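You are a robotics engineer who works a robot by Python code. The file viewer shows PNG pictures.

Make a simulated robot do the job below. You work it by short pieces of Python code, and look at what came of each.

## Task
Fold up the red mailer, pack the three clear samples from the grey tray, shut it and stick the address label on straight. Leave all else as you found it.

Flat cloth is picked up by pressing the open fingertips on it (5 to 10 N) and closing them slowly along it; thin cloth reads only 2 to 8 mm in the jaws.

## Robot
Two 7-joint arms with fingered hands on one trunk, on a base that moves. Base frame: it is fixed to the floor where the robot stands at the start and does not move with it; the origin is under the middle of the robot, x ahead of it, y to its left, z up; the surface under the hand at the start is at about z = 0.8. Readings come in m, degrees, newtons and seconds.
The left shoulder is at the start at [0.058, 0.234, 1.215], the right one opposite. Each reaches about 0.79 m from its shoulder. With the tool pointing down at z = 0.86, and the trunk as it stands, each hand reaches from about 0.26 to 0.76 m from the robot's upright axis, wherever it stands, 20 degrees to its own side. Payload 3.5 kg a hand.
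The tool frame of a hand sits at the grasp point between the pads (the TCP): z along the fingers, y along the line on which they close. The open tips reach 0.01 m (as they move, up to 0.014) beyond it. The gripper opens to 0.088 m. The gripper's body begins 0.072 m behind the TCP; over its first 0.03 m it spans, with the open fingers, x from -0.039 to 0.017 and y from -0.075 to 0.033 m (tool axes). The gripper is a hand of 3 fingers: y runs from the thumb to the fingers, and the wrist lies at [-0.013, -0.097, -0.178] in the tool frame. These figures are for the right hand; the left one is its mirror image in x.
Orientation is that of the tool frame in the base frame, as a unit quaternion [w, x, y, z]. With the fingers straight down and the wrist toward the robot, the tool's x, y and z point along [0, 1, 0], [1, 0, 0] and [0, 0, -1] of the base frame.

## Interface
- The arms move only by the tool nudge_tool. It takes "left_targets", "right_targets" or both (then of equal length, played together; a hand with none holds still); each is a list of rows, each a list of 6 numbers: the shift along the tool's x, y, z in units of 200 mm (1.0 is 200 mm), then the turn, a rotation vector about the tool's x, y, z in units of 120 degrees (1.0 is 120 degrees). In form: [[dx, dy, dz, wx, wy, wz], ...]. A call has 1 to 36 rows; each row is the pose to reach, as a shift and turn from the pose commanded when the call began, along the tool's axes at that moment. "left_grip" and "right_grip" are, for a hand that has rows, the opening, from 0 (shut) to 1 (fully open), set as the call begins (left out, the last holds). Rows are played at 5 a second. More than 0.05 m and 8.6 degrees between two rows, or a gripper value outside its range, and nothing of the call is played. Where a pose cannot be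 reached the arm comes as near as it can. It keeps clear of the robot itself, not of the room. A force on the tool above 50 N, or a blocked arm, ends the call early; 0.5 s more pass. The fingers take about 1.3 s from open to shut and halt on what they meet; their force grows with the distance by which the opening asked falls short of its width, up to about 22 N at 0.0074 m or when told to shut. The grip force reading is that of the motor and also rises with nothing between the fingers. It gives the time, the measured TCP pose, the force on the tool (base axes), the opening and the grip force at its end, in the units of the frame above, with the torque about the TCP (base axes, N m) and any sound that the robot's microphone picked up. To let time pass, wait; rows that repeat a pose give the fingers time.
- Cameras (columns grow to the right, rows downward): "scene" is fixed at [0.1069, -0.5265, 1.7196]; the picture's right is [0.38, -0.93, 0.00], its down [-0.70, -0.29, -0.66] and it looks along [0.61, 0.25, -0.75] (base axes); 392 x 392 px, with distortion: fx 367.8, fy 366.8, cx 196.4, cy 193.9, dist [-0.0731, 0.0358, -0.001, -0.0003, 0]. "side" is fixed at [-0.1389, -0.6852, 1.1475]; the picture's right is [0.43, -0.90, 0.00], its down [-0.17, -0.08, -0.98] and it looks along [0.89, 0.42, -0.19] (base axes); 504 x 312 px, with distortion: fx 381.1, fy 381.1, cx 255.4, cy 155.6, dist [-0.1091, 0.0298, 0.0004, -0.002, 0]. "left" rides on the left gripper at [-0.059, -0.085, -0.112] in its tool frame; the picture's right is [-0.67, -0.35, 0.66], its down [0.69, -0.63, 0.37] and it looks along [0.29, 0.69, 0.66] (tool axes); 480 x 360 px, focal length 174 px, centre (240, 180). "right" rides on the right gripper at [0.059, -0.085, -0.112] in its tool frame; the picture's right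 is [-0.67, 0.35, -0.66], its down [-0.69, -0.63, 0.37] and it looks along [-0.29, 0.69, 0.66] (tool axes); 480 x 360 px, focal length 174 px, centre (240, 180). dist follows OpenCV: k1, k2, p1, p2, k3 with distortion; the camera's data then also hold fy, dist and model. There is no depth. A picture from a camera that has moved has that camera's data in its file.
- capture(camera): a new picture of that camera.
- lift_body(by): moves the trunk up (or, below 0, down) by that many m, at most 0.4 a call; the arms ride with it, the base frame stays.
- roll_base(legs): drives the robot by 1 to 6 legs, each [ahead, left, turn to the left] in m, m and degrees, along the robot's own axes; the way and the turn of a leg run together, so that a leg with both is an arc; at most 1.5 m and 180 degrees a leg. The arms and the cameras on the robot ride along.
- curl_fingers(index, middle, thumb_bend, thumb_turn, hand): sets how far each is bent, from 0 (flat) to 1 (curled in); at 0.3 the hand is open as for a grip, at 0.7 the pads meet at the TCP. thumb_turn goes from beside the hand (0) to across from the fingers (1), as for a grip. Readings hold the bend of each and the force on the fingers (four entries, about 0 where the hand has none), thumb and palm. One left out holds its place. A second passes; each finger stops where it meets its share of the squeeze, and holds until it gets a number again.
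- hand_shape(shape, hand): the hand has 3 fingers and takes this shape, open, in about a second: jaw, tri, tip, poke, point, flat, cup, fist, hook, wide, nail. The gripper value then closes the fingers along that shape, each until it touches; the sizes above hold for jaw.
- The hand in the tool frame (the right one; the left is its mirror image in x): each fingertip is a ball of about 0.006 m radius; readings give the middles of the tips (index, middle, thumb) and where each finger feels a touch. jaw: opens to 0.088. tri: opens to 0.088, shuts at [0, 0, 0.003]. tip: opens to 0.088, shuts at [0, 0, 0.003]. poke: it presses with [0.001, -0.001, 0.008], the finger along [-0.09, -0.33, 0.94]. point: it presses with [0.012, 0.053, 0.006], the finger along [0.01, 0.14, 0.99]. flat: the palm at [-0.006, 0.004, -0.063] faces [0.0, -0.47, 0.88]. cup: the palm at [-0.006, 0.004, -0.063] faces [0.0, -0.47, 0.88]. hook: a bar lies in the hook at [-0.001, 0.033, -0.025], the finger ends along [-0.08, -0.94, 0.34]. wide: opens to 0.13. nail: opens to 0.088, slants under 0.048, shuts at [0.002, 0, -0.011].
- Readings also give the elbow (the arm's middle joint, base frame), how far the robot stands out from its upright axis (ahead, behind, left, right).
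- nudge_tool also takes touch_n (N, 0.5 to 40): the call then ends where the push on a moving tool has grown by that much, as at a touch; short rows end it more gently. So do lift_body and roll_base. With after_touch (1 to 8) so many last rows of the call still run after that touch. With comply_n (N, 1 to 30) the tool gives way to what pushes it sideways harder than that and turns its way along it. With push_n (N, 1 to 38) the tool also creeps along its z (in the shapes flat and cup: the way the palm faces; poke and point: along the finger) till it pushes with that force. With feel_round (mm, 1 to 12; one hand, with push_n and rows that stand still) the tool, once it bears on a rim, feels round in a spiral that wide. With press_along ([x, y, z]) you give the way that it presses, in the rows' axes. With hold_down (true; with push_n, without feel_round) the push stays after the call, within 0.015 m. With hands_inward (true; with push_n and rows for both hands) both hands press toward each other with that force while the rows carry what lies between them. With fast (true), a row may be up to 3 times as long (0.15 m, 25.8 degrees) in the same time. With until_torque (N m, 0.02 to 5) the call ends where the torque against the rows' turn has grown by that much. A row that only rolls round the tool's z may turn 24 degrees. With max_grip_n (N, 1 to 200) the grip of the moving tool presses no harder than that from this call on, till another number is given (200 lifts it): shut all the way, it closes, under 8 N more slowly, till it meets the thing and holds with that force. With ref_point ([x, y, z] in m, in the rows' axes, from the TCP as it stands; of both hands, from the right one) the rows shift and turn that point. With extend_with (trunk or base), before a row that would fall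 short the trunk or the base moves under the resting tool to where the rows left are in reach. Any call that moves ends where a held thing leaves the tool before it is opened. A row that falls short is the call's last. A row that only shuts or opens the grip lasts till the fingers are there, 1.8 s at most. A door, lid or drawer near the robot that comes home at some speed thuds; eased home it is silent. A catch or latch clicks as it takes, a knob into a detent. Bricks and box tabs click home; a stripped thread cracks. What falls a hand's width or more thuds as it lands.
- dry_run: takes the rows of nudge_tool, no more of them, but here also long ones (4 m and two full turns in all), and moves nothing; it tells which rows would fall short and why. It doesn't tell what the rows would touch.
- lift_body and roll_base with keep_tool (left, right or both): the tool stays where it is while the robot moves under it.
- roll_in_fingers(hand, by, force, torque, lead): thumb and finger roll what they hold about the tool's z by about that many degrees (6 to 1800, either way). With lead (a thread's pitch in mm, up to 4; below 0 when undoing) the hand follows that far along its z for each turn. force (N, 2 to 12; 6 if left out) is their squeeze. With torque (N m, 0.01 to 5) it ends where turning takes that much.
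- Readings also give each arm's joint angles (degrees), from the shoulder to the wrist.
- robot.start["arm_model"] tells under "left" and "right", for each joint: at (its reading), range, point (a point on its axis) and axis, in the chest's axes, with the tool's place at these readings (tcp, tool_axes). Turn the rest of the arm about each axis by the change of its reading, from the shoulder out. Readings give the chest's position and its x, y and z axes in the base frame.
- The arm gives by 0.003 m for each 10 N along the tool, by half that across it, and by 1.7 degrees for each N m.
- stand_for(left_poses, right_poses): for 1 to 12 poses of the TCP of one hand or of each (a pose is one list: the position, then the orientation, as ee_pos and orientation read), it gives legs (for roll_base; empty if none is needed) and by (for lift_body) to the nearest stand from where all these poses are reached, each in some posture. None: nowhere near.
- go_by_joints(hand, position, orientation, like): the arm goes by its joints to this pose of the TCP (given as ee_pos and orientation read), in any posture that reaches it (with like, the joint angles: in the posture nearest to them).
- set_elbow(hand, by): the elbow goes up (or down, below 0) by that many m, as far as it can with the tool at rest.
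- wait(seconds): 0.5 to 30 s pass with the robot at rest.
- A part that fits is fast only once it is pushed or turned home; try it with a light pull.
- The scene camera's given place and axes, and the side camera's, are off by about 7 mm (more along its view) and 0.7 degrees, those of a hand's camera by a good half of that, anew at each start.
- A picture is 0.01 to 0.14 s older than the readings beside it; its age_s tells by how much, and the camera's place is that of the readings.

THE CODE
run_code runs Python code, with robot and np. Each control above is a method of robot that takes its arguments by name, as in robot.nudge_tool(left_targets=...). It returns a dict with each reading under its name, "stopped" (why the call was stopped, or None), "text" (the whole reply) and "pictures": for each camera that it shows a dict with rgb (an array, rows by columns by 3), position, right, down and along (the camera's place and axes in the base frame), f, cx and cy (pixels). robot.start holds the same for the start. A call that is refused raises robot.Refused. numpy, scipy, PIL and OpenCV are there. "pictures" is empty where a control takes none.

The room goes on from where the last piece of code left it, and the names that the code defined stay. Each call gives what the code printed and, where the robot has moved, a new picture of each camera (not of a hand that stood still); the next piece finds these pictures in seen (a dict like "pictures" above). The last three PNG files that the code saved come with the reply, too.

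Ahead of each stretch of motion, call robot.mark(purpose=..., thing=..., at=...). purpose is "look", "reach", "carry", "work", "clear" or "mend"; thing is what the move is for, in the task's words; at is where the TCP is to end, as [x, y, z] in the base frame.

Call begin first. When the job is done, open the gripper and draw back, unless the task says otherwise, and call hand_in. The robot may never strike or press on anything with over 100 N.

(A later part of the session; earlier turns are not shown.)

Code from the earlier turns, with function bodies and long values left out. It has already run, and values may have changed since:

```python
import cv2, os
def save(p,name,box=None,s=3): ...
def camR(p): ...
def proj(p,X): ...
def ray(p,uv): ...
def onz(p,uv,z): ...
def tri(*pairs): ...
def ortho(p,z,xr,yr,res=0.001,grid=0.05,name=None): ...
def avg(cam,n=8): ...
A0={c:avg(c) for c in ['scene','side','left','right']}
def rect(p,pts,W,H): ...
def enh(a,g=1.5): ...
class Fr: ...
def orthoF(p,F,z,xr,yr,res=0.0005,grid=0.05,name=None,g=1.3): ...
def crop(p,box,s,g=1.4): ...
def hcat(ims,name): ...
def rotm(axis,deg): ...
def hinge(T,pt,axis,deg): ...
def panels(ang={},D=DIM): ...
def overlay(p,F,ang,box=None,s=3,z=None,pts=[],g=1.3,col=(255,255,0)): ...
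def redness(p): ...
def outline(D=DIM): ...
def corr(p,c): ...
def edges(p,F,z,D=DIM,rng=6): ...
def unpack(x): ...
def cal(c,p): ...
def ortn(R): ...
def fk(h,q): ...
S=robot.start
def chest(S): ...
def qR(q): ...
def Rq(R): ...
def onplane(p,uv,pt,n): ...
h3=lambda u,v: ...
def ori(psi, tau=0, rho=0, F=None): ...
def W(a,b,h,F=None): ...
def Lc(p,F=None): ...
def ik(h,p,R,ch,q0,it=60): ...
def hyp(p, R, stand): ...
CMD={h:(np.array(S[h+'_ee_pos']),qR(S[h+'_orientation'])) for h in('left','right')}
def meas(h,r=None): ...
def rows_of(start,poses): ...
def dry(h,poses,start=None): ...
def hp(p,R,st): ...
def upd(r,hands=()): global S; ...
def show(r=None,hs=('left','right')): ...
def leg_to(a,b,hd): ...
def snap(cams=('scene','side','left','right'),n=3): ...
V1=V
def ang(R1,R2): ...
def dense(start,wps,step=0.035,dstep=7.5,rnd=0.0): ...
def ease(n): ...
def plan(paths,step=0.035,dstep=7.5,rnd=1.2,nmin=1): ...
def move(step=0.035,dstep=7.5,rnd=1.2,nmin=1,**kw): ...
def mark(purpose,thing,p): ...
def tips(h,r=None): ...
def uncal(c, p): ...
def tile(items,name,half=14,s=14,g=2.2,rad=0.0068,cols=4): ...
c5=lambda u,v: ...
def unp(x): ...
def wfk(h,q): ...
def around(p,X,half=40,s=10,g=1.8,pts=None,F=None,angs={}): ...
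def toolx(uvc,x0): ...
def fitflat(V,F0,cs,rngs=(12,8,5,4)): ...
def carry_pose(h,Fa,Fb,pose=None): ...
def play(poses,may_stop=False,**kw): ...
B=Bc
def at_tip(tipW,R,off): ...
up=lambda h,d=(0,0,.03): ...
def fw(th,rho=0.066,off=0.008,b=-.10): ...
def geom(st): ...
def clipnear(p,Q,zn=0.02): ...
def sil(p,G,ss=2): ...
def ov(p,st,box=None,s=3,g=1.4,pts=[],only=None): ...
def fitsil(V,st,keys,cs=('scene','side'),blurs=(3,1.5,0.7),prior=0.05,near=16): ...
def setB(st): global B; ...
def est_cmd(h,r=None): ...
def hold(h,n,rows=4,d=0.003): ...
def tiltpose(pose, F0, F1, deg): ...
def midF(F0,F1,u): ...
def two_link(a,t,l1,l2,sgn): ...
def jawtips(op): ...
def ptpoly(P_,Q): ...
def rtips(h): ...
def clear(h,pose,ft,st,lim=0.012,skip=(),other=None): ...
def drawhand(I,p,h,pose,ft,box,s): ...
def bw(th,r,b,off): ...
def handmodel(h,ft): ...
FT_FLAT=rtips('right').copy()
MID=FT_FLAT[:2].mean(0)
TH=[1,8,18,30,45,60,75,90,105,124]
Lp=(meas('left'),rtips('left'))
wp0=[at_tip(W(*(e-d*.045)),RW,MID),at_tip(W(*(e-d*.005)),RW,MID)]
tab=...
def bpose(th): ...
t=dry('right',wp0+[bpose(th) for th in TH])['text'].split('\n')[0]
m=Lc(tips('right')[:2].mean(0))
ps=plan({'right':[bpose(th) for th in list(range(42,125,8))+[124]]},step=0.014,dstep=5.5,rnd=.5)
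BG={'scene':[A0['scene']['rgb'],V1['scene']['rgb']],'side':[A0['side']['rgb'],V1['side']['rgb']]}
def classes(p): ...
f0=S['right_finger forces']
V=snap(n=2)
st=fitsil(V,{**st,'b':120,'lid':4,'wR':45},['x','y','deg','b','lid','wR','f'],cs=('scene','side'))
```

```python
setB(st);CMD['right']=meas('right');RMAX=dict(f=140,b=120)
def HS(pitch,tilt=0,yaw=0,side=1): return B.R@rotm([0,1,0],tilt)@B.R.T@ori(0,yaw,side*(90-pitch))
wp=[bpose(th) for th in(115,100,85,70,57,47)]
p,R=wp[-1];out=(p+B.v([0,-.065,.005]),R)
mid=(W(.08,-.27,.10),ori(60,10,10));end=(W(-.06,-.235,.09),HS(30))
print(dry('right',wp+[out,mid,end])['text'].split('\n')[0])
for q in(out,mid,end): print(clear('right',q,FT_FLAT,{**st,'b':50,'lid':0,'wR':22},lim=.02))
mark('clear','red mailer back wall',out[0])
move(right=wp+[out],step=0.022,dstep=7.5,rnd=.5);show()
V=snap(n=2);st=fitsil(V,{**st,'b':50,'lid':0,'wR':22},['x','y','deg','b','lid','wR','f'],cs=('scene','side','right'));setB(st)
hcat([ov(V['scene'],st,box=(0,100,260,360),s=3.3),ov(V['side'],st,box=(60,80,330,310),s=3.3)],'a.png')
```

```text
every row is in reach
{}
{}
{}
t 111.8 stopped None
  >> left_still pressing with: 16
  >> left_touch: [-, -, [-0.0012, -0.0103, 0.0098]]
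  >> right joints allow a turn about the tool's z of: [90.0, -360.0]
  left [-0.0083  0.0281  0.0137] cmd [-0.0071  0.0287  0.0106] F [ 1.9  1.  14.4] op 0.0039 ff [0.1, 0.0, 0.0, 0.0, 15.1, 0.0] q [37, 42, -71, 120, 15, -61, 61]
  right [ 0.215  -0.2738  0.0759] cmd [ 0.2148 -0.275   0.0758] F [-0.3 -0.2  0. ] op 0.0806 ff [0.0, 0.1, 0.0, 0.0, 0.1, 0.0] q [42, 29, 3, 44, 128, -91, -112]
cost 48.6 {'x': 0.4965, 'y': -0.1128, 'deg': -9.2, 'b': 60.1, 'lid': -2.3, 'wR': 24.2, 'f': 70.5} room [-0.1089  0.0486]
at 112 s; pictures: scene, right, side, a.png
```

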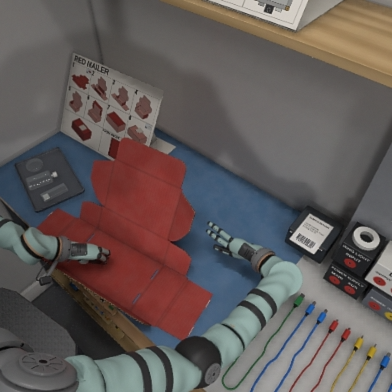

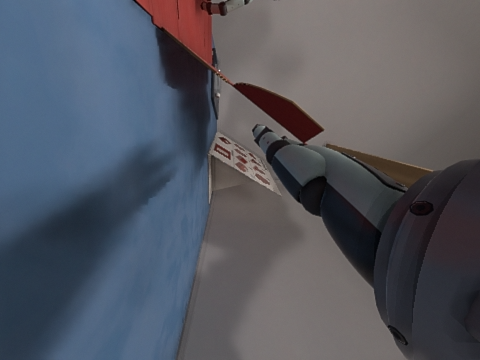

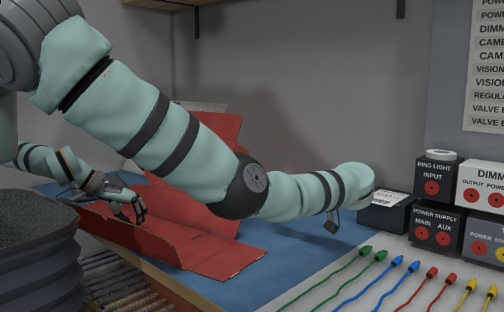

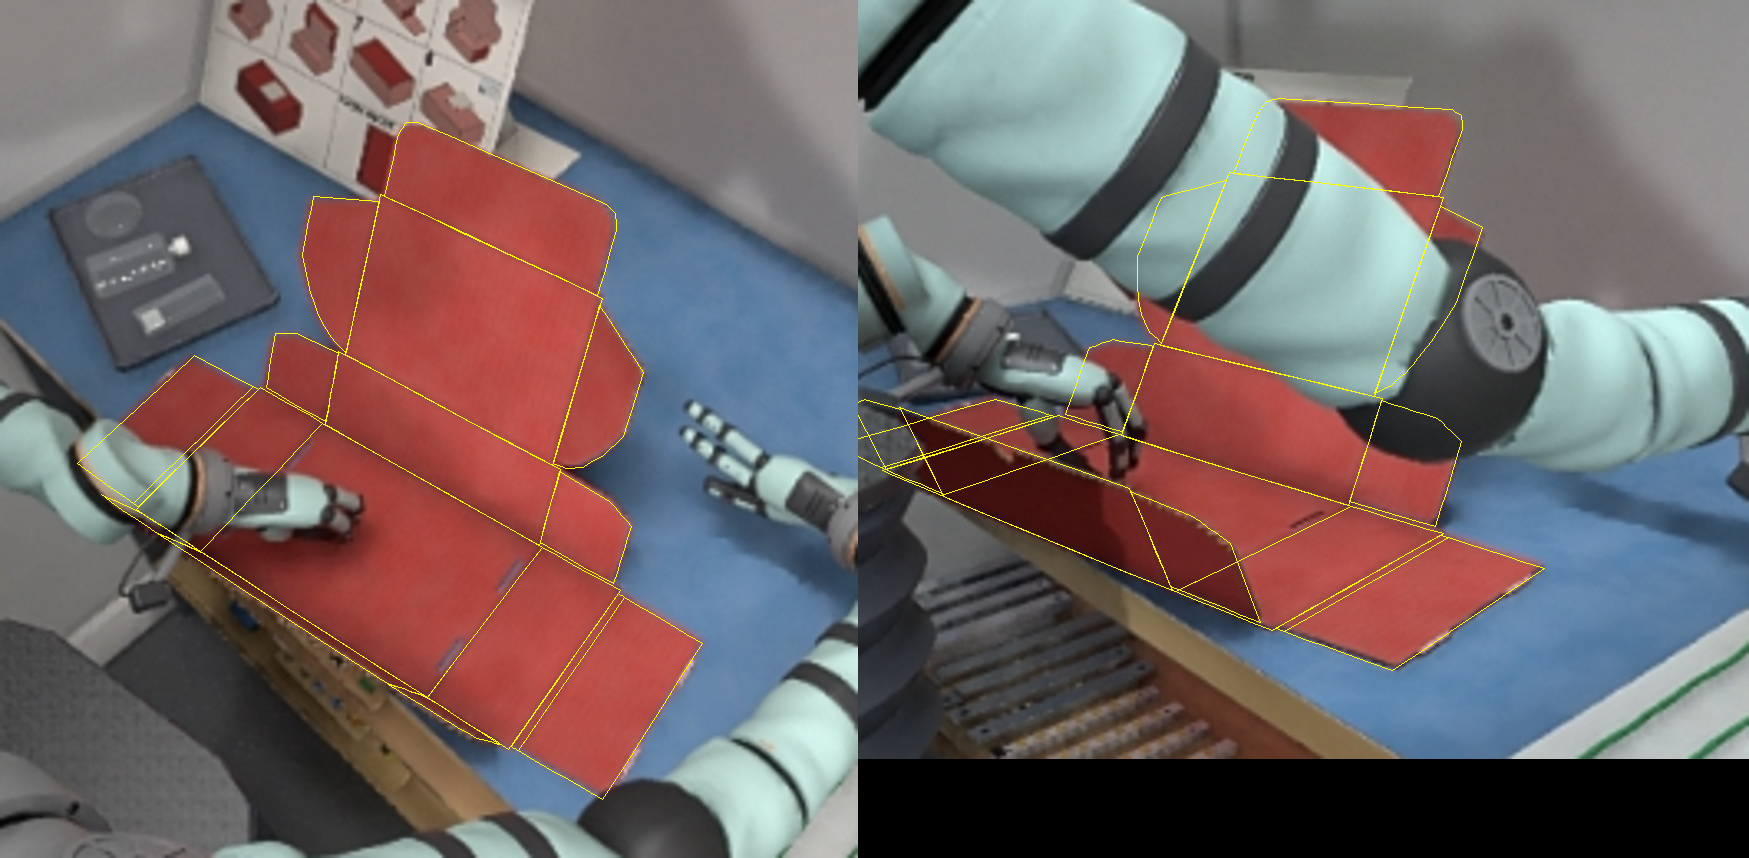

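```python
import inspect
show()
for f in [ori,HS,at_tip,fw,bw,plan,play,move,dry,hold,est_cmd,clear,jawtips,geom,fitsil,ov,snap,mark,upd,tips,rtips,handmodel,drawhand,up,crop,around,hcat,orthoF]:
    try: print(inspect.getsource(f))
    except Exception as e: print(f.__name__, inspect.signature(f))
```

```text
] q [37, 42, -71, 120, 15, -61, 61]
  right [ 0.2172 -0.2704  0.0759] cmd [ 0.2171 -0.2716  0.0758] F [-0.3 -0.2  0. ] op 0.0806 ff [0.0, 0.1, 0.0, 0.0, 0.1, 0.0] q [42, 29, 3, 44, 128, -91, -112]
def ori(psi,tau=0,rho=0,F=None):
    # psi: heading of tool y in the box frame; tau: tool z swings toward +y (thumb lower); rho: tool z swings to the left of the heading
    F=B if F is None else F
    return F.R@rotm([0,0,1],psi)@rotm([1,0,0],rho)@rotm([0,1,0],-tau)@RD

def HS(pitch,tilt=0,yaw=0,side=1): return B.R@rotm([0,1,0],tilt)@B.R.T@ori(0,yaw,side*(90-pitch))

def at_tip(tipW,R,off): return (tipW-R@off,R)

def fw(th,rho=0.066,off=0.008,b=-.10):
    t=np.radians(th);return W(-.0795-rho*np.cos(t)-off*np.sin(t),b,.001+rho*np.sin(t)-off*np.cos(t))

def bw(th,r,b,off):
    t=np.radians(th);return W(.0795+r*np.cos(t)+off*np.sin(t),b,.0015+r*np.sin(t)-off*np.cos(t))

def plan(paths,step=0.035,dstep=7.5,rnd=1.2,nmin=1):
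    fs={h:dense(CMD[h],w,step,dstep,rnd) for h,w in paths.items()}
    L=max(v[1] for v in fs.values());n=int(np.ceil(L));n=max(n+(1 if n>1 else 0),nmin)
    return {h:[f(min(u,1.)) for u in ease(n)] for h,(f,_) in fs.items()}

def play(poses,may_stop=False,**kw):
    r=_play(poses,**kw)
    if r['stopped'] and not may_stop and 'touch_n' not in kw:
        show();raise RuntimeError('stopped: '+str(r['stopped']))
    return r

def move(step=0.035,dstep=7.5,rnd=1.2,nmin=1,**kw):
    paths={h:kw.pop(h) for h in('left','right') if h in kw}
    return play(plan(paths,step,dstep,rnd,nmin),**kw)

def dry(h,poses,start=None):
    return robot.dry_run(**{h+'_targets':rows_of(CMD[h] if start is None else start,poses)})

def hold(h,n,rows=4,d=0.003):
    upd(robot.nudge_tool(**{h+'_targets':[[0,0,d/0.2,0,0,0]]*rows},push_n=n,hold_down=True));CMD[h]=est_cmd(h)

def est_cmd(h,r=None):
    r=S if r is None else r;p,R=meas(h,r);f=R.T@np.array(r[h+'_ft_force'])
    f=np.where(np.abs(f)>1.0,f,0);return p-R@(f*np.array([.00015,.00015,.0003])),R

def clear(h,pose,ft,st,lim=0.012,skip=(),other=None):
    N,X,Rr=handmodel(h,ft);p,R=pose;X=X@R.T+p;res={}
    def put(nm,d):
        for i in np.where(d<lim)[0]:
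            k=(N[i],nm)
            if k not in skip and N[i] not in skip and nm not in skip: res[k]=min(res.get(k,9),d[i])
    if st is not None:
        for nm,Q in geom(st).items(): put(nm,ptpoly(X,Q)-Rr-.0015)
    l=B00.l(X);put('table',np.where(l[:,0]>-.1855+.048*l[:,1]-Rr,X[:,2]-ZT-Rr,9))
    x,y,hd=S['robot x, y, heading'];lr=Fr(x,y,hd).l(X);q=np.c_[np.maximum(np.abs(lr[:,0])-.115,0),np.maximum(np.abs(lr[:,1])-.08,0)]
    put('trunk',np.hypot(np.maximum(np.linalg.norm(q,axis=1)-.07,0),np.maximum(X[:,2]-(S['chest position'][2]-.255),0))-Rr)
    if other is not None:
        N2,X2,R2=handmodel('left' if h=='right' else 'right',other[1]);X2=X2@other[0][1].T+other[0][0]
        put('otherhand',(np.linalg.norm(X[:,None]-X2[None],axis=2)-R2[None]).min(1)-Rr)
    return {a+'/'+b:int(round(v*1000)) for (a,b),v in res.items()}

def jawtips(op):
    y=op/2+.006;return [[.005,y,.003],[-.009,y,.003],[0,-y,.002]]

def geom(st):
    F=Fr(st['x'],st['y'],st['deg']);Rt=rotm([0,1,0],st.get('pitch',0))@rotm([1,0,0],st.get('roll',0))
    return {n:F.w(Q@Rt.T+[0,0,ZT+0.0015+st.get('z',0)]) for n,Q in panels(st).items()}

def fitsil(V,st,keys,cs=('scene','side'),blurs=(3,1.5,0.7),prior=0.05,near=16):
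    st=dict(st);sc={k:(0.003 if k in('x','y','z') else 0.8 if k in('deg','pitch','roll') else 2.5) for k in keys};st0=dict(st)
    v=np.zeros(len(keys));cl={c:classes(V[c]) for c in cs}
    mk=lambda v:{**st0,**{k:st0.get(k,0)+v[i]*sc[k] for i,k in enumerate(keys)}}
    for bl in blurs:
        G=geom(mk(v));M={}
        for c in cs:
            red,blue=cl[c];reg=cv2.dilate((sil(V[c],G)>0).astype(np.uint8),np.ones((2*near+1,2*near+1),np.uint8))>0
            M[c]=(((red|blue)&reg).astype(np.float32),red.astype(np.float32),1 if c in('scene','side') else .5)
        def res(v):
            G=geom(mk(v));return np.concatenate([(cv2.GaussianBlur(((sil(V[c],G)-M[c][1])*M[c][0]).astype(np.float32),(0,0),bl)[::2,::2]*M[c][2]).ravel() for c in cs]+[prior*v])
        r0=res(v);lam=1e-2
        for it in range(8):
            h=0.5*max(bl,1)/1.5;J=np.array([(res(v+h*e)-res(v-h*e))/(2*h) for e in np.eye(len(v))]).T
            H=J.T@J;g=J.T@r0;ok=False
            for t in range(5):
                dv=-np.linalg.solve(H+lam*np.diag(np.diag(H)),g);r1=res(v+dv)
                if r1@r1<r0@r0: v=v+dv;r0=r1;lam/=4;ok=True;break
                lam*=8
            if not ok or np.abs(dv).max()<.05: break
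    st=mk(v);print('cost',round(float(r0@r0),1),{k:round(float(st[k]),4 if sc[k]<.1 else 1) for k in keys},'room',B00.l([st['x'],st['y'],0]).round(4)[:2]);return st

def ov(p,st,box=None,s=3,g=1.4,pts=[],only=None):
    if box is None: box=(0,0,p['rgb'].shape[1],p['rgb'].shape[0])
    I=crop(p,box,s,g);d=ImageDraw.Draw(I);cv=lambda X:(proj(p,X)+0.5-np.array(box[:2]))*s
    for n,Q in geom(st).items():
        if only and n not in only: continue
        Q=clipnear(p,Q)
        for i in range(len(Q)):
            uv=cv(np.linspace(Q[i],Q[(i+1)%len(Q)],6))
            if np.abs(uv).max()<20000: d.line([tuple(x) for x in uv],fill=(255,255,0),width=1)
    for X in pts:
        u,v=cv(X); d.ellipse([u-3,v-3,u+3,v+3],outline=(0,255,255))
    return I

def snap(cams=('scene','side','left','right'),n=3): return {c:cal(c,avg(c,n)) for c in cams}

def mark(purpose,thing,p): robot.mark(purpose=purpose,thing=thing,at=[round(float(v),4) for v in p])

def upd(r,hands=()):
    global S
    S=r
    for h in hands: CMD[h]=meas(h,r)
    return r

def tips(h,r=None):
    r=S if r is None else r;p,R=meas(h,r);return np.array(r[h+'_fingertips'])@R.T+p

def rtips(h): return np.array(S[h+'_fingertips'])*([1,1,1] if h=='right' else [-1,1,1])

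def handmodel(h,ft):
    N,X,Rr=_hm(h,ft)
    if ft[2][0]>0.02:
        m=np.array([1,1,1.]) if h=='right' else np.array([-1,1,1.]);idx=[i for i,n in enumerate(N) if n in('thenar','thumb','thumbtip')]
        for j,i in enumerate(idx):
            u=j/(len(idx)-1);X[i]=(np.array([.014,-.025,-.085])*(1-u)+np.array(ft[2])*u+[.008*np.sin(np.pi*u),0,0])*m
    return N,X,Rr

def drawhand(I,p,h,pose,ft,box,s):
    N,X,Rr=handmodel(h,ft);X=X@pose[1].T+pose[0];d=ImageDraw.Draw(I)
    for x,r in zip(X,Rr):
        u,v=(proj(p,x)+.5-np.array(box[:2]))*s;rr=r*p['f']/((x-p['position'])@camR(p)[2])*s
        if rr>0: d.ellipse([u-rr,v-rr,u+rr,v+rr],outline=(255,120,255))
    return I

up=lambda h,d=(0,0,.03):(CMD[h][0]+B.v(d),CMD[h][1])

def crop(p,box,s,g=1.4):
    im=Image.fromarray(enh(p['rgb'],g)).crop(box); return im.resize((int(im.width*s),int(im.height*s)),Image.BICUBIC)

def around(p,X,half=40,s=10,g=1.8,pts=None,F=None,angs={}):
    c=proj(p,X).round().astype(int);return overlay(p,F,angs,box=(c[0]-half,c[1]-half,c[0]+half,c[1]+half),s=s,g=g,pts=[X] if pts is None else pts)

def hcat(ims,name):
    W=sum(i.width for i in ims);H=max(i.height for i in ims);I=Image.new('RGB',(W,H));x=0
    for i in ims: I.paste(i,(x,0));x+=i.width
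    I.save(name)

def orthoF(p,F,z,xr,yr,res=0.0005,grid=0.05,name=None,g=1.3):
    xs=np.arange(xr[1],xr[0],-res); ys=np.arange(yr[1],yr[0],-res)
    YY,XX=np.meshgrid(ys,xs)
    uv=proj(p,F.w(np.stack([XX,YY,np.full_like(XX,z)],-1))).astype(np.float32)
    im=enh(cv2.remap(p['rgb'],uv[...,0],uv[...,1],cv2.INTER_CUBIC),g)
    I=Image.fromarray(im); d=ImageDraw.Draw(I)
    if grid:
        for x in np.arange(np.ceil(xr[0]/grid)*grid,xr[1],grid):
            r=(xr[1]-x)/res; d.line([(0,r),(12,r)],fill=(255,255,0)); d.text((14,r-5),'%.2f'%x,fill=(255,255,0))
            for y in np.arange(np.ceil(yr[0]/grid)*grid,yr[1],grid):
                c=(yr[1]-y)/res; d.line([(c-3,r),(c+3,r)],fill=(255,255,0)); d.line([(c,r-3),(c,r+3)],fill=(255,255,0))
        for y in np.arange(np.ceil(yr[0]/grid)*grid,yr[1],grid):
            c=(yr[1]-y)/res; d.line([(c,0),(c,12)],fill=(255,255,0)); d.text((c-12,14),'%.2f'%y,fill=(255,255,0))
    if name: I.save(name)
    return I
at 112 s; pictures: none, as the robot has not moved
```

```python
show()
V=snap()
print(st)
hcat([crop(V['scene'],(0,0,392,392),2.5)],'a.png')
hcat([crop(V['side'],(0,0,504,312),2.5)],'b.png')
hcat([crop(V['left'],(0,0,480,360),1.6),crop(V['right'],(0,0,480,360),1.6)],'c.png')
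```

```text
t 111.8 stopped None
  >> left_still pressing with: 16
  >> left_touch: [-, -, [-0.0012, -0.0103, 0.0098]]
  >> right joints allow a turn about the tool's z of: [90.0, -360.0]
  left [-0.0094  0.0289  0.0137] cmd [-0.0082  0.0296  0.0106] F [ 1.9  1.  14.4] op 0.0039 ff [0.1, 0.0, 0.0, 0.0, 15.1, 0.0] q [37, 42, -71, 120, 15, -61, 61]
  right [ 0.2172 -0.2704  0.0759] cmd [ 0.2171 -0.2716  0.0758] F [-0.3 -0.2  0. ] op 0.0806 ff [0.0, 0.1, 0.0, 0.0, 0.1, 0.0] q [42, 29, 3, 44, 128, -91, -112]
{'x': np.float64(0.4964549562490908), 'y': np.float64(-0.1127747903574782), 'deg': np.float64(-9.191252559322884), 'f': np.float64(70.52465763218578), 'pitch': 0, 'z': 0, 'b': np.float64(60.13189244383486), 'roll': 0, 'fR': 0, 'fL': 0, 'wR': np.float64(24.184995263844275), 'lid': np.float64(-2.325029727069921)}
at 112 s; pictures: a.png, b.png, c.png
```

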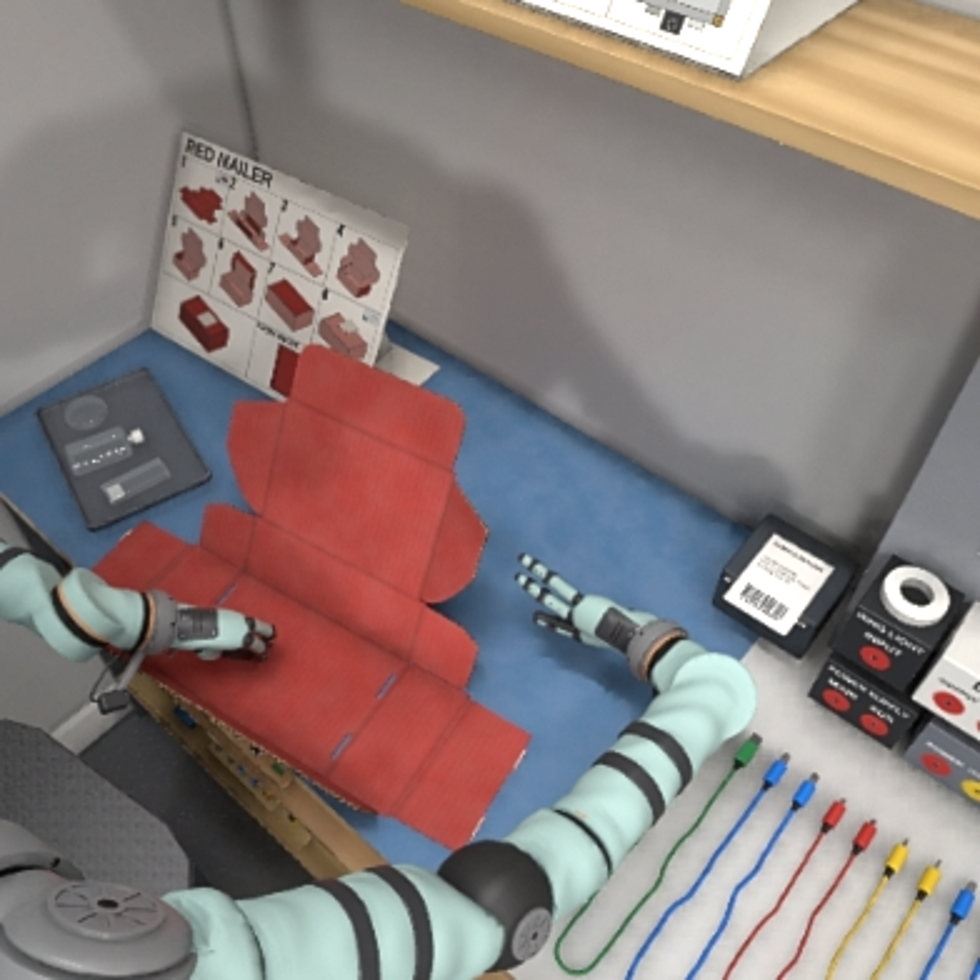

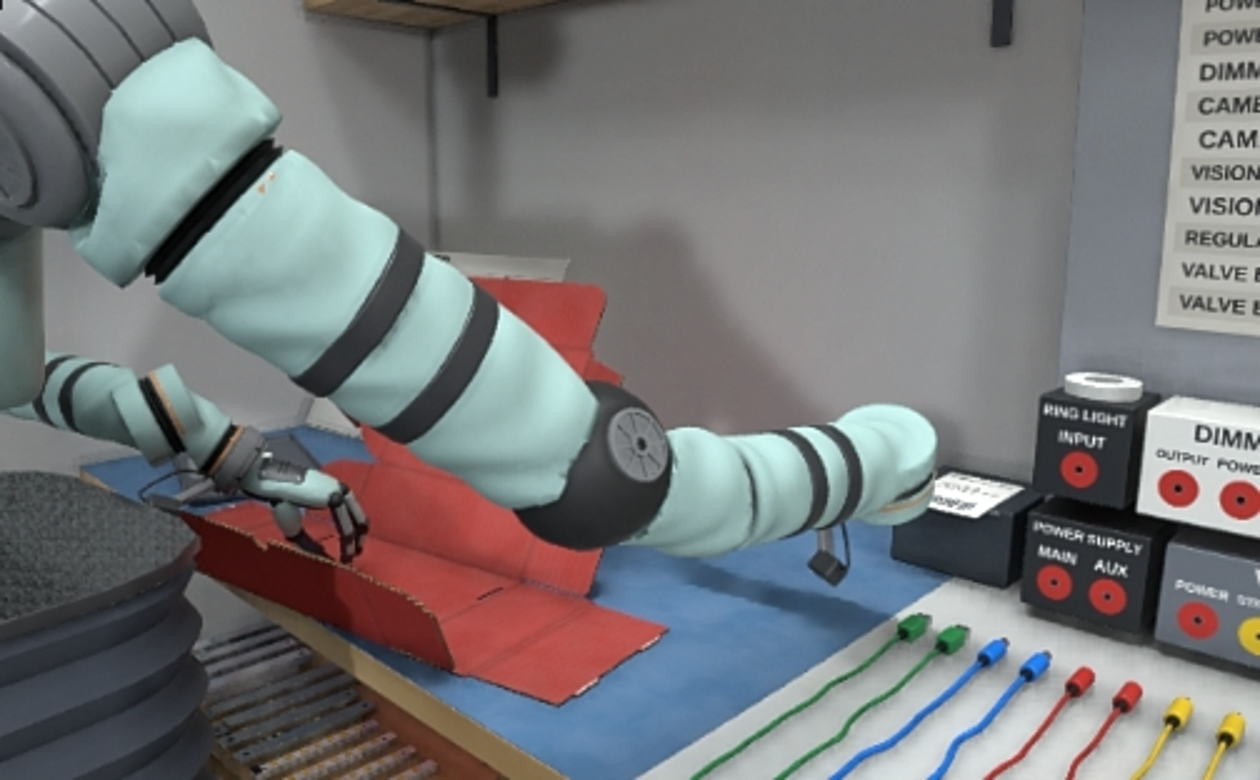

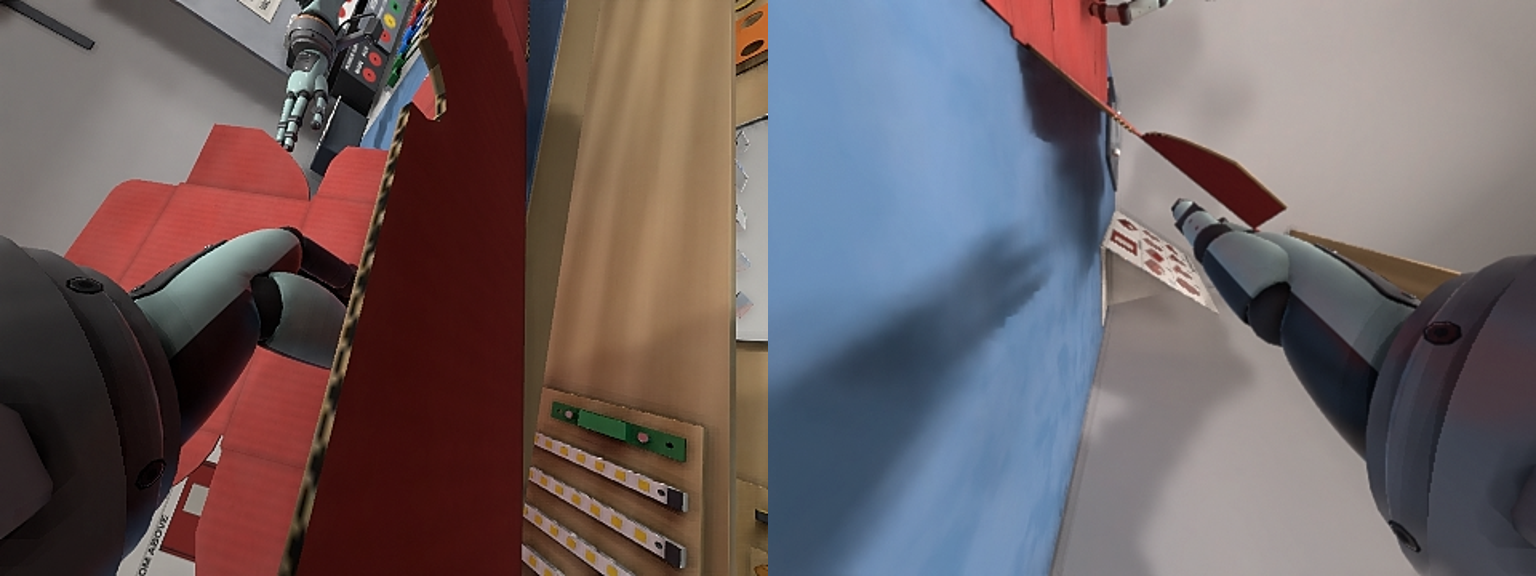

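```python
def earP(s,t,th,phi,r,l,off=0.0075):
    th,phi=np.radians(th),np.radians(phi)
    U=np.array([s*np.cos(th),0,np.sin(th)]);N=np.array([-s*np.sin(th),0,np.cos(th)]);E0=np.array([0,t,0.])
    D=np.cos(phi)*E0+np.sin(phi)*N;Ni=-np.sin(phi)*E0+np.cos(phi)*N
    return W(*(np.array([s*.0795,t*.1205,.0015])+r*U+l*D-off*Ni))
LH=(meas('left'),rtips('left'))
ft1=jawtips(.088);ft2=jawtips(.045)
print('front ear')
for phi in [0,30,60,90,120,150,165]:
    th=70+14*np.cos(np.radians(phi));yaw=np.interp(phi,[0,90,165],[5,0,-10])
    P=at_tip(earP(-1,-1,th,phi,.036,.05),HS(30,0,yaw),np.array(ft1[2]))
    print(phi,Lc(P[0]),clear('right',P,ft1,{**st,'f':th,'fR':phi},other=LH))
print('back ear')
for phi in [0,30,60,90,120,150,165]:
    th=60+13*np.cos(np.radians(phi));yaw=np.interp(phi,[0,90,165],[0,5,20])
    P=at_tip(earP(1,-1,th,phi,.034,.048),HS(30,0,yaw),np.array([-.002,ft2[0][1],.003]))
    print(phi,Lc(P[0]),clear('right',P,ft2,{**st,'b':th,'bR':phi,'fR':80},other=LH))
```

```text
front ear
0 [-0.0411 -0.176   0.0397] {'thumb/fR': 0, 'thumbtip/fR': 0}
30 [-0.0163 -0.1718  0.0421] {'thumb/fR': 10, 'thumbtip/fR': 0}
60 [ 0.0009 -0.155   0.0472] {'thumbtip/fR': -1}
90 [ 0.0052 -0.1297  0.0534] {'thumbtip/fR': -1}
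120 [-0.0039 -0.1007  0.0542] {'thumbtip/fR': 0}
150 [-0.0222 -0.0766  0.0462] {'thumbtip/fR': 0}
165 [-0.033  -0.0683  0.0393] {'thumbtip/fR': 0}
back ear
0 [ 0.0681 -0.1701  0.0351] {'index/bR': 4, 'indextip/bR': -2, 'middletip/bR': 2}
30 [ 0.0453 -0.1667  0.0421] {'indextip/bR': -3, 'middletip/bR': 3}
60 [ 0.0297 -0.1512  0.0502] {'indextip/bR': -4, 'middletip/bR': 4}
90 [ 0.0263 -0.1274  0.0569] {'thumb/fR': 7, 'thumbtip/fR': 6, 'indextip/bR': -3, 'middletip/bR': 4}
120 [ 0.0347 -0.0998  0.0563] {'thenar/fR': -1, 'thumb/fR': 1, 'indextip/bR': -1, 'middletip/bR': 1}
150 [ 0.0509 -0.0769  0.0462] {'collar/fR': 6, 'thenar/fR': 11, 'indextip/bR': 2, 'middletip/bR': -2}
165 [ 0.0602 -0.0691  0.0381] {'collar/fR': -9, 'palm/fR': 2, 'middletip/b': 8, 'indextip/bR': 3, 'middle/bR': 11, 'middletip/bR': -3}
at 112 s; pictures: none, as the robot has not moved
```

```python
for pitch,yaws,op in [(30,[0,-5,0],.045),(38,[0,-3,5],.045),(45,[5,0,8],.045),(38,[5,-5,5],.04)]:
    print(pitch,yaws,op);ft2=jawtips(op)
    for phi in [-15,0,30,60,90,120,150,165]:
        th=60+13*np.cos(np.radians(phi))*(phi>=0);yaw=np.interp(phi,[0,90,165],yaws)
        P=at_tip(earP(1,-1,th,phi,.034,.046),HS(pitch,0,yaw),np.array([-.002,ft2[0][1],.003]))
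        c=clear('right',P,ft2,{**st,'b':th,'bR':max(phi,0),'fR':80},other=LH,lim=.015)
        print('  ',phi,Lc(P[0]),{k:v for k,v in c.items() if not k.endswith('tip/bR')})
```

```text
30 [0, -5, 0] 0.045
   -15 [ 0.0846 -0.1646  0.0246] {'index/bR': 5, 'thumbtip/sR': 14, 'middletip/table': 9}
   0 [ 0.0681 -0.1681  0.0351] {'index/bR': 3, 'middle/bR': 12}
   30 [ 0.0464 -0.1664  0.0426] {}
   60 [ 0.0317 -0.153   0.0511] {}
   90 [ 0.0285 -0.1317  0.0584] {'thumbtip/fR': 13}
   120 [ 0.0364 -0.1069  0.0587] {}
   150 [ 0.0513 -0.0864  0.05  ] {'middle/b': 11, 'middletip/b': 11, 'index/bR': 12, 'middle/bR': 8}
   165 [ 0.0599 -0.0796  0.0427] {'index/b': 13, 'indextip/b': 13, 'middle/b': 2, 'middletip/b': 2, 'index/bR': 8, 'middle/bR': -1}
38 [0, -3, 5] 0.045
   -15 [ 0.0846 -0.1641  0.0248] {'index/bR': 4, 'middle/bR': 12, 'thumbtip/sR': 14, 'middletip/table': 10}
   0 [ 0.0681 -0.1676  0.0352] {'index/bR': 3, 'middle/bR': 9}
   30 [ 0.0464 -0.1656  0.0427] {'index/bR': 14}
   60 [ 0.0316 -0.1519  0.0511] {}
   90 [ 0.0284 -0.1303  0.0583] {'thumbtip/fR': 12}
   120 [ 0.0362 -0.105   0.0581] {}
   150 [ 0.0511 -0.0842  0.0489] {'middle/bR': 12}
   165 [ 0.0597 -0.0772  0.0414] {'middle/b': 8, 'middletip/b': 8, 'index/bR': 12, 'middle/bR': 5}
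45 [5, 0, 8] 0.045
   -15 [ 0.0844 -0.1619  0.0231] {'index/bR': 0, 'middle/bR': 6, 'thumbtip/sR': 10, 'thumbtip/table': 13, 'middletip/table': 10}
   0 [ 0.068  -0.1654  0.0336] {'index/bR': 2, 'middle/bR': 4}
   30 [ 0.0462 -0.1636  0.0414] {'index/bR': 10}
   60 [ 0.0314 -0.1501  0.05  ] {}
   90 [ 0.0282 -0.1287  0.0575] {'thumb/fR': 12, 'thumbtip/fR': 11}
   120 [ 0.0361 -0.1036  0.0572] {'thenar/fR': 11, 'thumb/fR': 13}
   150 [ 0.0511 -0.0829  0.0478] {}
   165 [ 0.0597 -0.0759  0.0402] {'collar/fR': 9, 'indextip/b': 15, 'middle/b': 12, 'middletip/b': 8, 'index/bR': 15, 'middle/bR': 9}
38 [5, -5, 5] 0.04
   -15 [ 0.0869 -0.1623  0.0234] {'index/bR': 2, 'middle/bR': 11, 'thumbtip/sR': 11, 'thumbtip/table': 14, 'middletip/table': 10}
   0 [ 0.0705 -0.1658  0.0338] {'index/bR': 2, 'middle/bR': 8}
   30 [ 0.0487 -0.1646  0.042 ] {'index/bR': 14}
   60 [ 0.0341 -0.1517  0.051 ] {}
   90 [ 0.031  -0.1309  0.0588] {}
   120 [ 0.0387 -0.1055  0.0585] {}
   150 [ 0.0536 -0.0845  0.0491] {'index/bR': 13, 'middle/bR': 11}
   165 [ 0.0622 -0.0773  0.0415] {'middle/b': 7, 'middletip/b': 7, 'index/bR': 11, 'middle/bR': 4}
at 112 s; pictures: none, as the robot has not moved
```

```python
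ft1=jawtips(.088);TH=np.array(ft1[2])
print('now',clear('right',CMD['right'],ft1,st,lim=.03))
def fe(phi,l=.05,r=.036,t=-1,k=14,th0=70,pitch=36):
    th=th0+k*np.cos(np.radians(phi))*np.clip(phi/15,0,1);yaw=np.interp(phi,[0,90,165],[5,0,-10])
    return at_tip(earP(-1,t,th,phi,r,l),HS(pitch,0,yaw,-t),TH)
pre=at_tip(earP(-1,-1,70,0,.036,.052,off=.018),HS(36,0,5),TH)
hi=(pre[0]+B.v([0.0,-.055,.03]),HS(36,0,5))
mid=(W(.08,-.28,.095),ori(55,10,18))
ps=plan({'right':[mid,hi,pre]},step=.04,dstep=8)['right']
print(len(ps),dry('right',ps)['text'])
for P in ps: print(Lc(P[0]),clear('right',P,ft1,st,lim=.02))
sw=[fe(p) for p in [0,15,30,45,60,75,90,105,120,135,150,162]]
print(dry('right',ps+sw)['text'])
```

```text
now {}
20 every row is in reach
right fingertips at the last pose, as now bent (base frame): [[0.484, -0.308, 0.858], [0.489, -0.314, 0.838], [0.449, -0.301, 0.887]]
[ 0.2083 -0.2721  0.077 ] {}
[ 0.1936 -0.273   0.0791] {}
[ 0.1789 -0.2739  0.0811] {}
[ 0.1642 -0.2748  0.0832] {}
[ 0.1495 -0.2757  0.0853] {}
[ 0.1348 -0.2766  0.0873] {}
[ 0.1202 -0.2775  0.0894] {}
[ 0.1055 -0.2784  0.0914] {}
[ 0.0906 -0.2788  0.093 ] {}
[ 0.0749 -0.2769  0.0926] {}
[ 0.0582 -0.2726  0.09  ] {}
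[ 0.0411 -0.2667  0.086 ] {}
[ 0.0239 -0.2609  0.082 ] {}
[ 0.0067 -0.255   0.0781] {}
[-0.0105 -0.2492  0.0741] {}
[-0.0277 -0.2433  0.0702] {}
[-0.0439 -0.2359  0.0654] {}
[-0.0545 -0.2193  0.0558] {'thumbtip/fR': 14}
[-0.0591 -0.1929  0.0412] {'thumb/fR': 10, 'thumbtip/fR': 7}
[-0.0591 -0.1776  0.0329] {'thenar/fR': 13, 'thumb/fR': 5, 'thumbtip/fR': 8, 'middletip/sR': 17}
every row is in reach
right fingertips at the last pose, as now bent (base frame): [[0.536, -0.19, 0.853], [0.539, -0.195, 0.833], [0.505, -0.191, 0.887]]
at 112 s; pictures: scene, side
```

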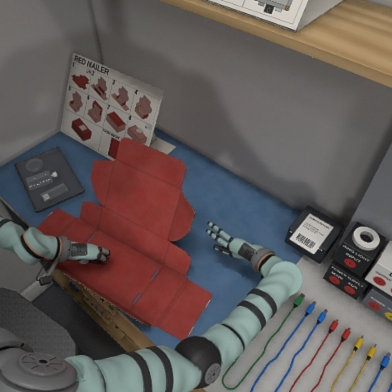

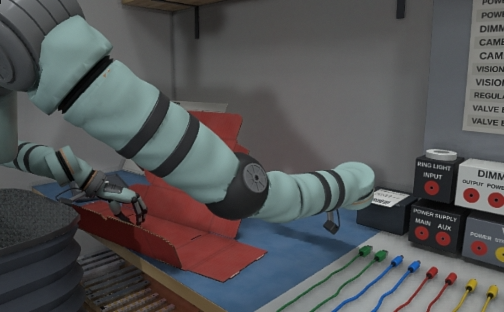

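```python
hi=(pre[0]+B.v([-0.008,-.055,.03]),HS(36,0,5))
mark('reach','front right ear of the red mailer',pre[0])
upd(robot.hand_shape(shape='jaw',hand='right'))
move(right=[mid,hi,pre],step=.04,dstep=8.2);show()
V=snap(('scene','side','right'),2)
print(Lc(tips('right')))
hcat([ov(V['scene'],st,(60,220,220,370),5,pts=tips('right')),ov(V['side'],st,(100,170,320,312),4,pts=tips('right'))],'a.png')
hcat([ov(V['right'],st,None,2,pts=tips('right'))],'b.png')
```

```text
t 117.2 stopped None
  >> left_still pressing with: 16
  >> left_touch: [-, -, [-0.0023, -0.0098, 0.0103]]
  >> right joints allow a turn about the tool's z of: [90.0, 0.0]
  left [-0.0097  0.0292  0.0135] cmd [-0.0082  0.0296  0.0106] F [ 0.9  1.6 16.4] op 0.0038 ff [0.0, 0.0, 0.0, 0.0, 15.6, 0.0] q [37, 42, -71, 119, 15, -61, 61]
  right [-0.0596 -0.1769  0.0338] cmd [-0.0591 -0.1776  0.0329] F [ 0.7 -0.1  0.9] op 0.081 ff [0.0, 0.0, 0.0, 0.0, 0.3, 0.0] q [-16, 38, -15, 120, 73, -32, 32]
[[-0.0122 -0.1747  0.0389]
 [-0.0088 -0.1829  0.0281]
 [-0.1089 -0.1718  0.0302]]
at 120 s; pictures: scene, right, side, a.png, b.png
```

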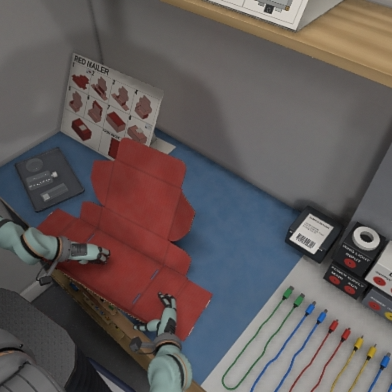

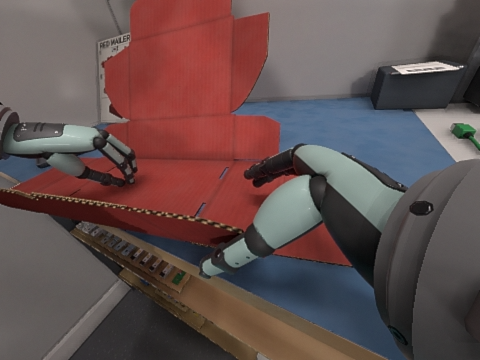

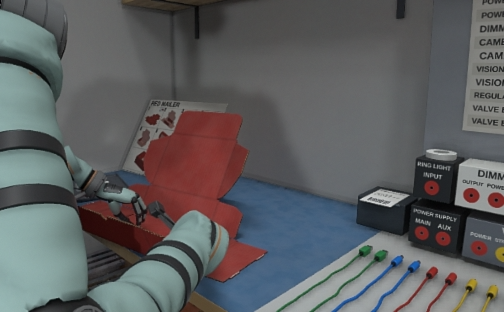

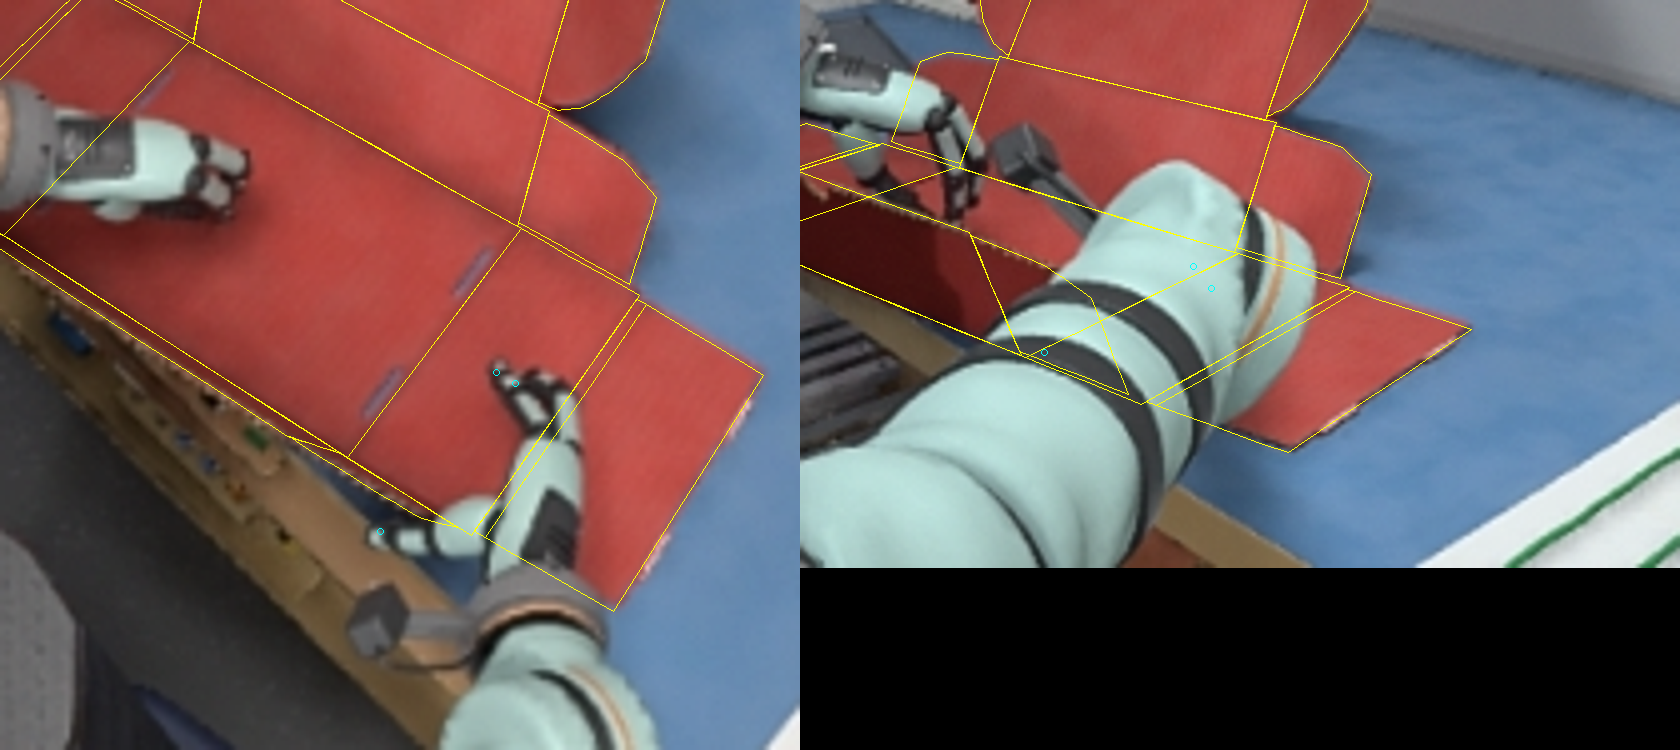

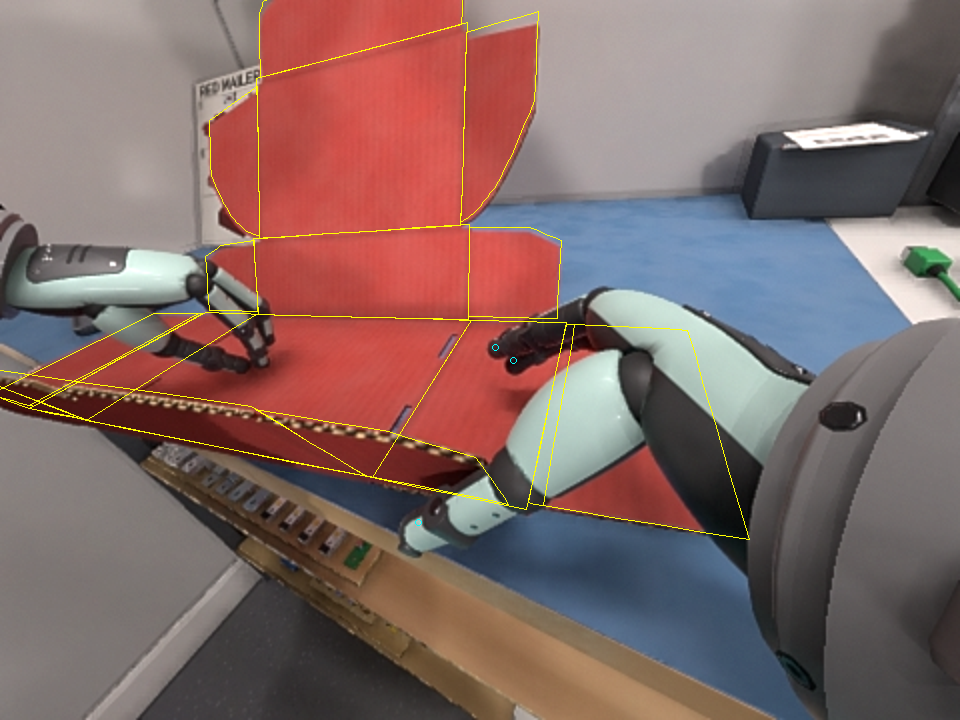

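```python
sw=[fe(p) for p in [0,12,25,40,55,70,85,100,115,130,143,154,162]]
mark('work','fold in the front right ear of the red mailer',sw[-1][0])
play({'right':sw});show()
V=snap(('scene','side','right','left'),2)
print(Lc(tips('right')))
s2={**st,'f':57,'fR':162}
hcat([ov(V['scene'],s2,(60,220,220,370),5,pts=tips('right')),crop(V['left'],(0,0,480,360),2)],'a.png')
hcat([ov(V['right'],s2,None,2,pts=tips('right'))],'b.png')
```

```text
t 124.8 stopped None
  >> left_still pressing with: 16
  >> left_touch: [-, -, [-0.0024, -0.0094, 0.0101]]
  >> right_touch: [-, -, [-0.0032, -0.049, 0.0071]]
  >> right joints allow a turn about the tool's z of: [80.0, -270.0]
  left [-0.0095  0.0292  0.0136] cmd [-0.0082  0.0296  0.0106] F [ 1.4  1.5 17.3] op 0.0042 ff [0.0, 0.0, 0.0, 0.0, 16.7, 0.0] q [37, 42, -71, 120, 15, -61, 61]
  right [-0.033  -0.0703  0.0386] cmd [-0.0308 -0.0701  0.0402] F [ 0.6  0.4 -0.3] op 0.0768 ff [0.1, 0.1, 0.1, 0.0, 0.7, 0.0] q [4, 31, -27, 115, 68, -52, 53]
[[ 0.0131 -0.0581  0.0363]
 [ 0.0164 -0.0656  0.025 ]
 [-0.0774 -0.0762  0.0429]]
at 129 s; pictures: scene, right, side, a.png, b.png
```

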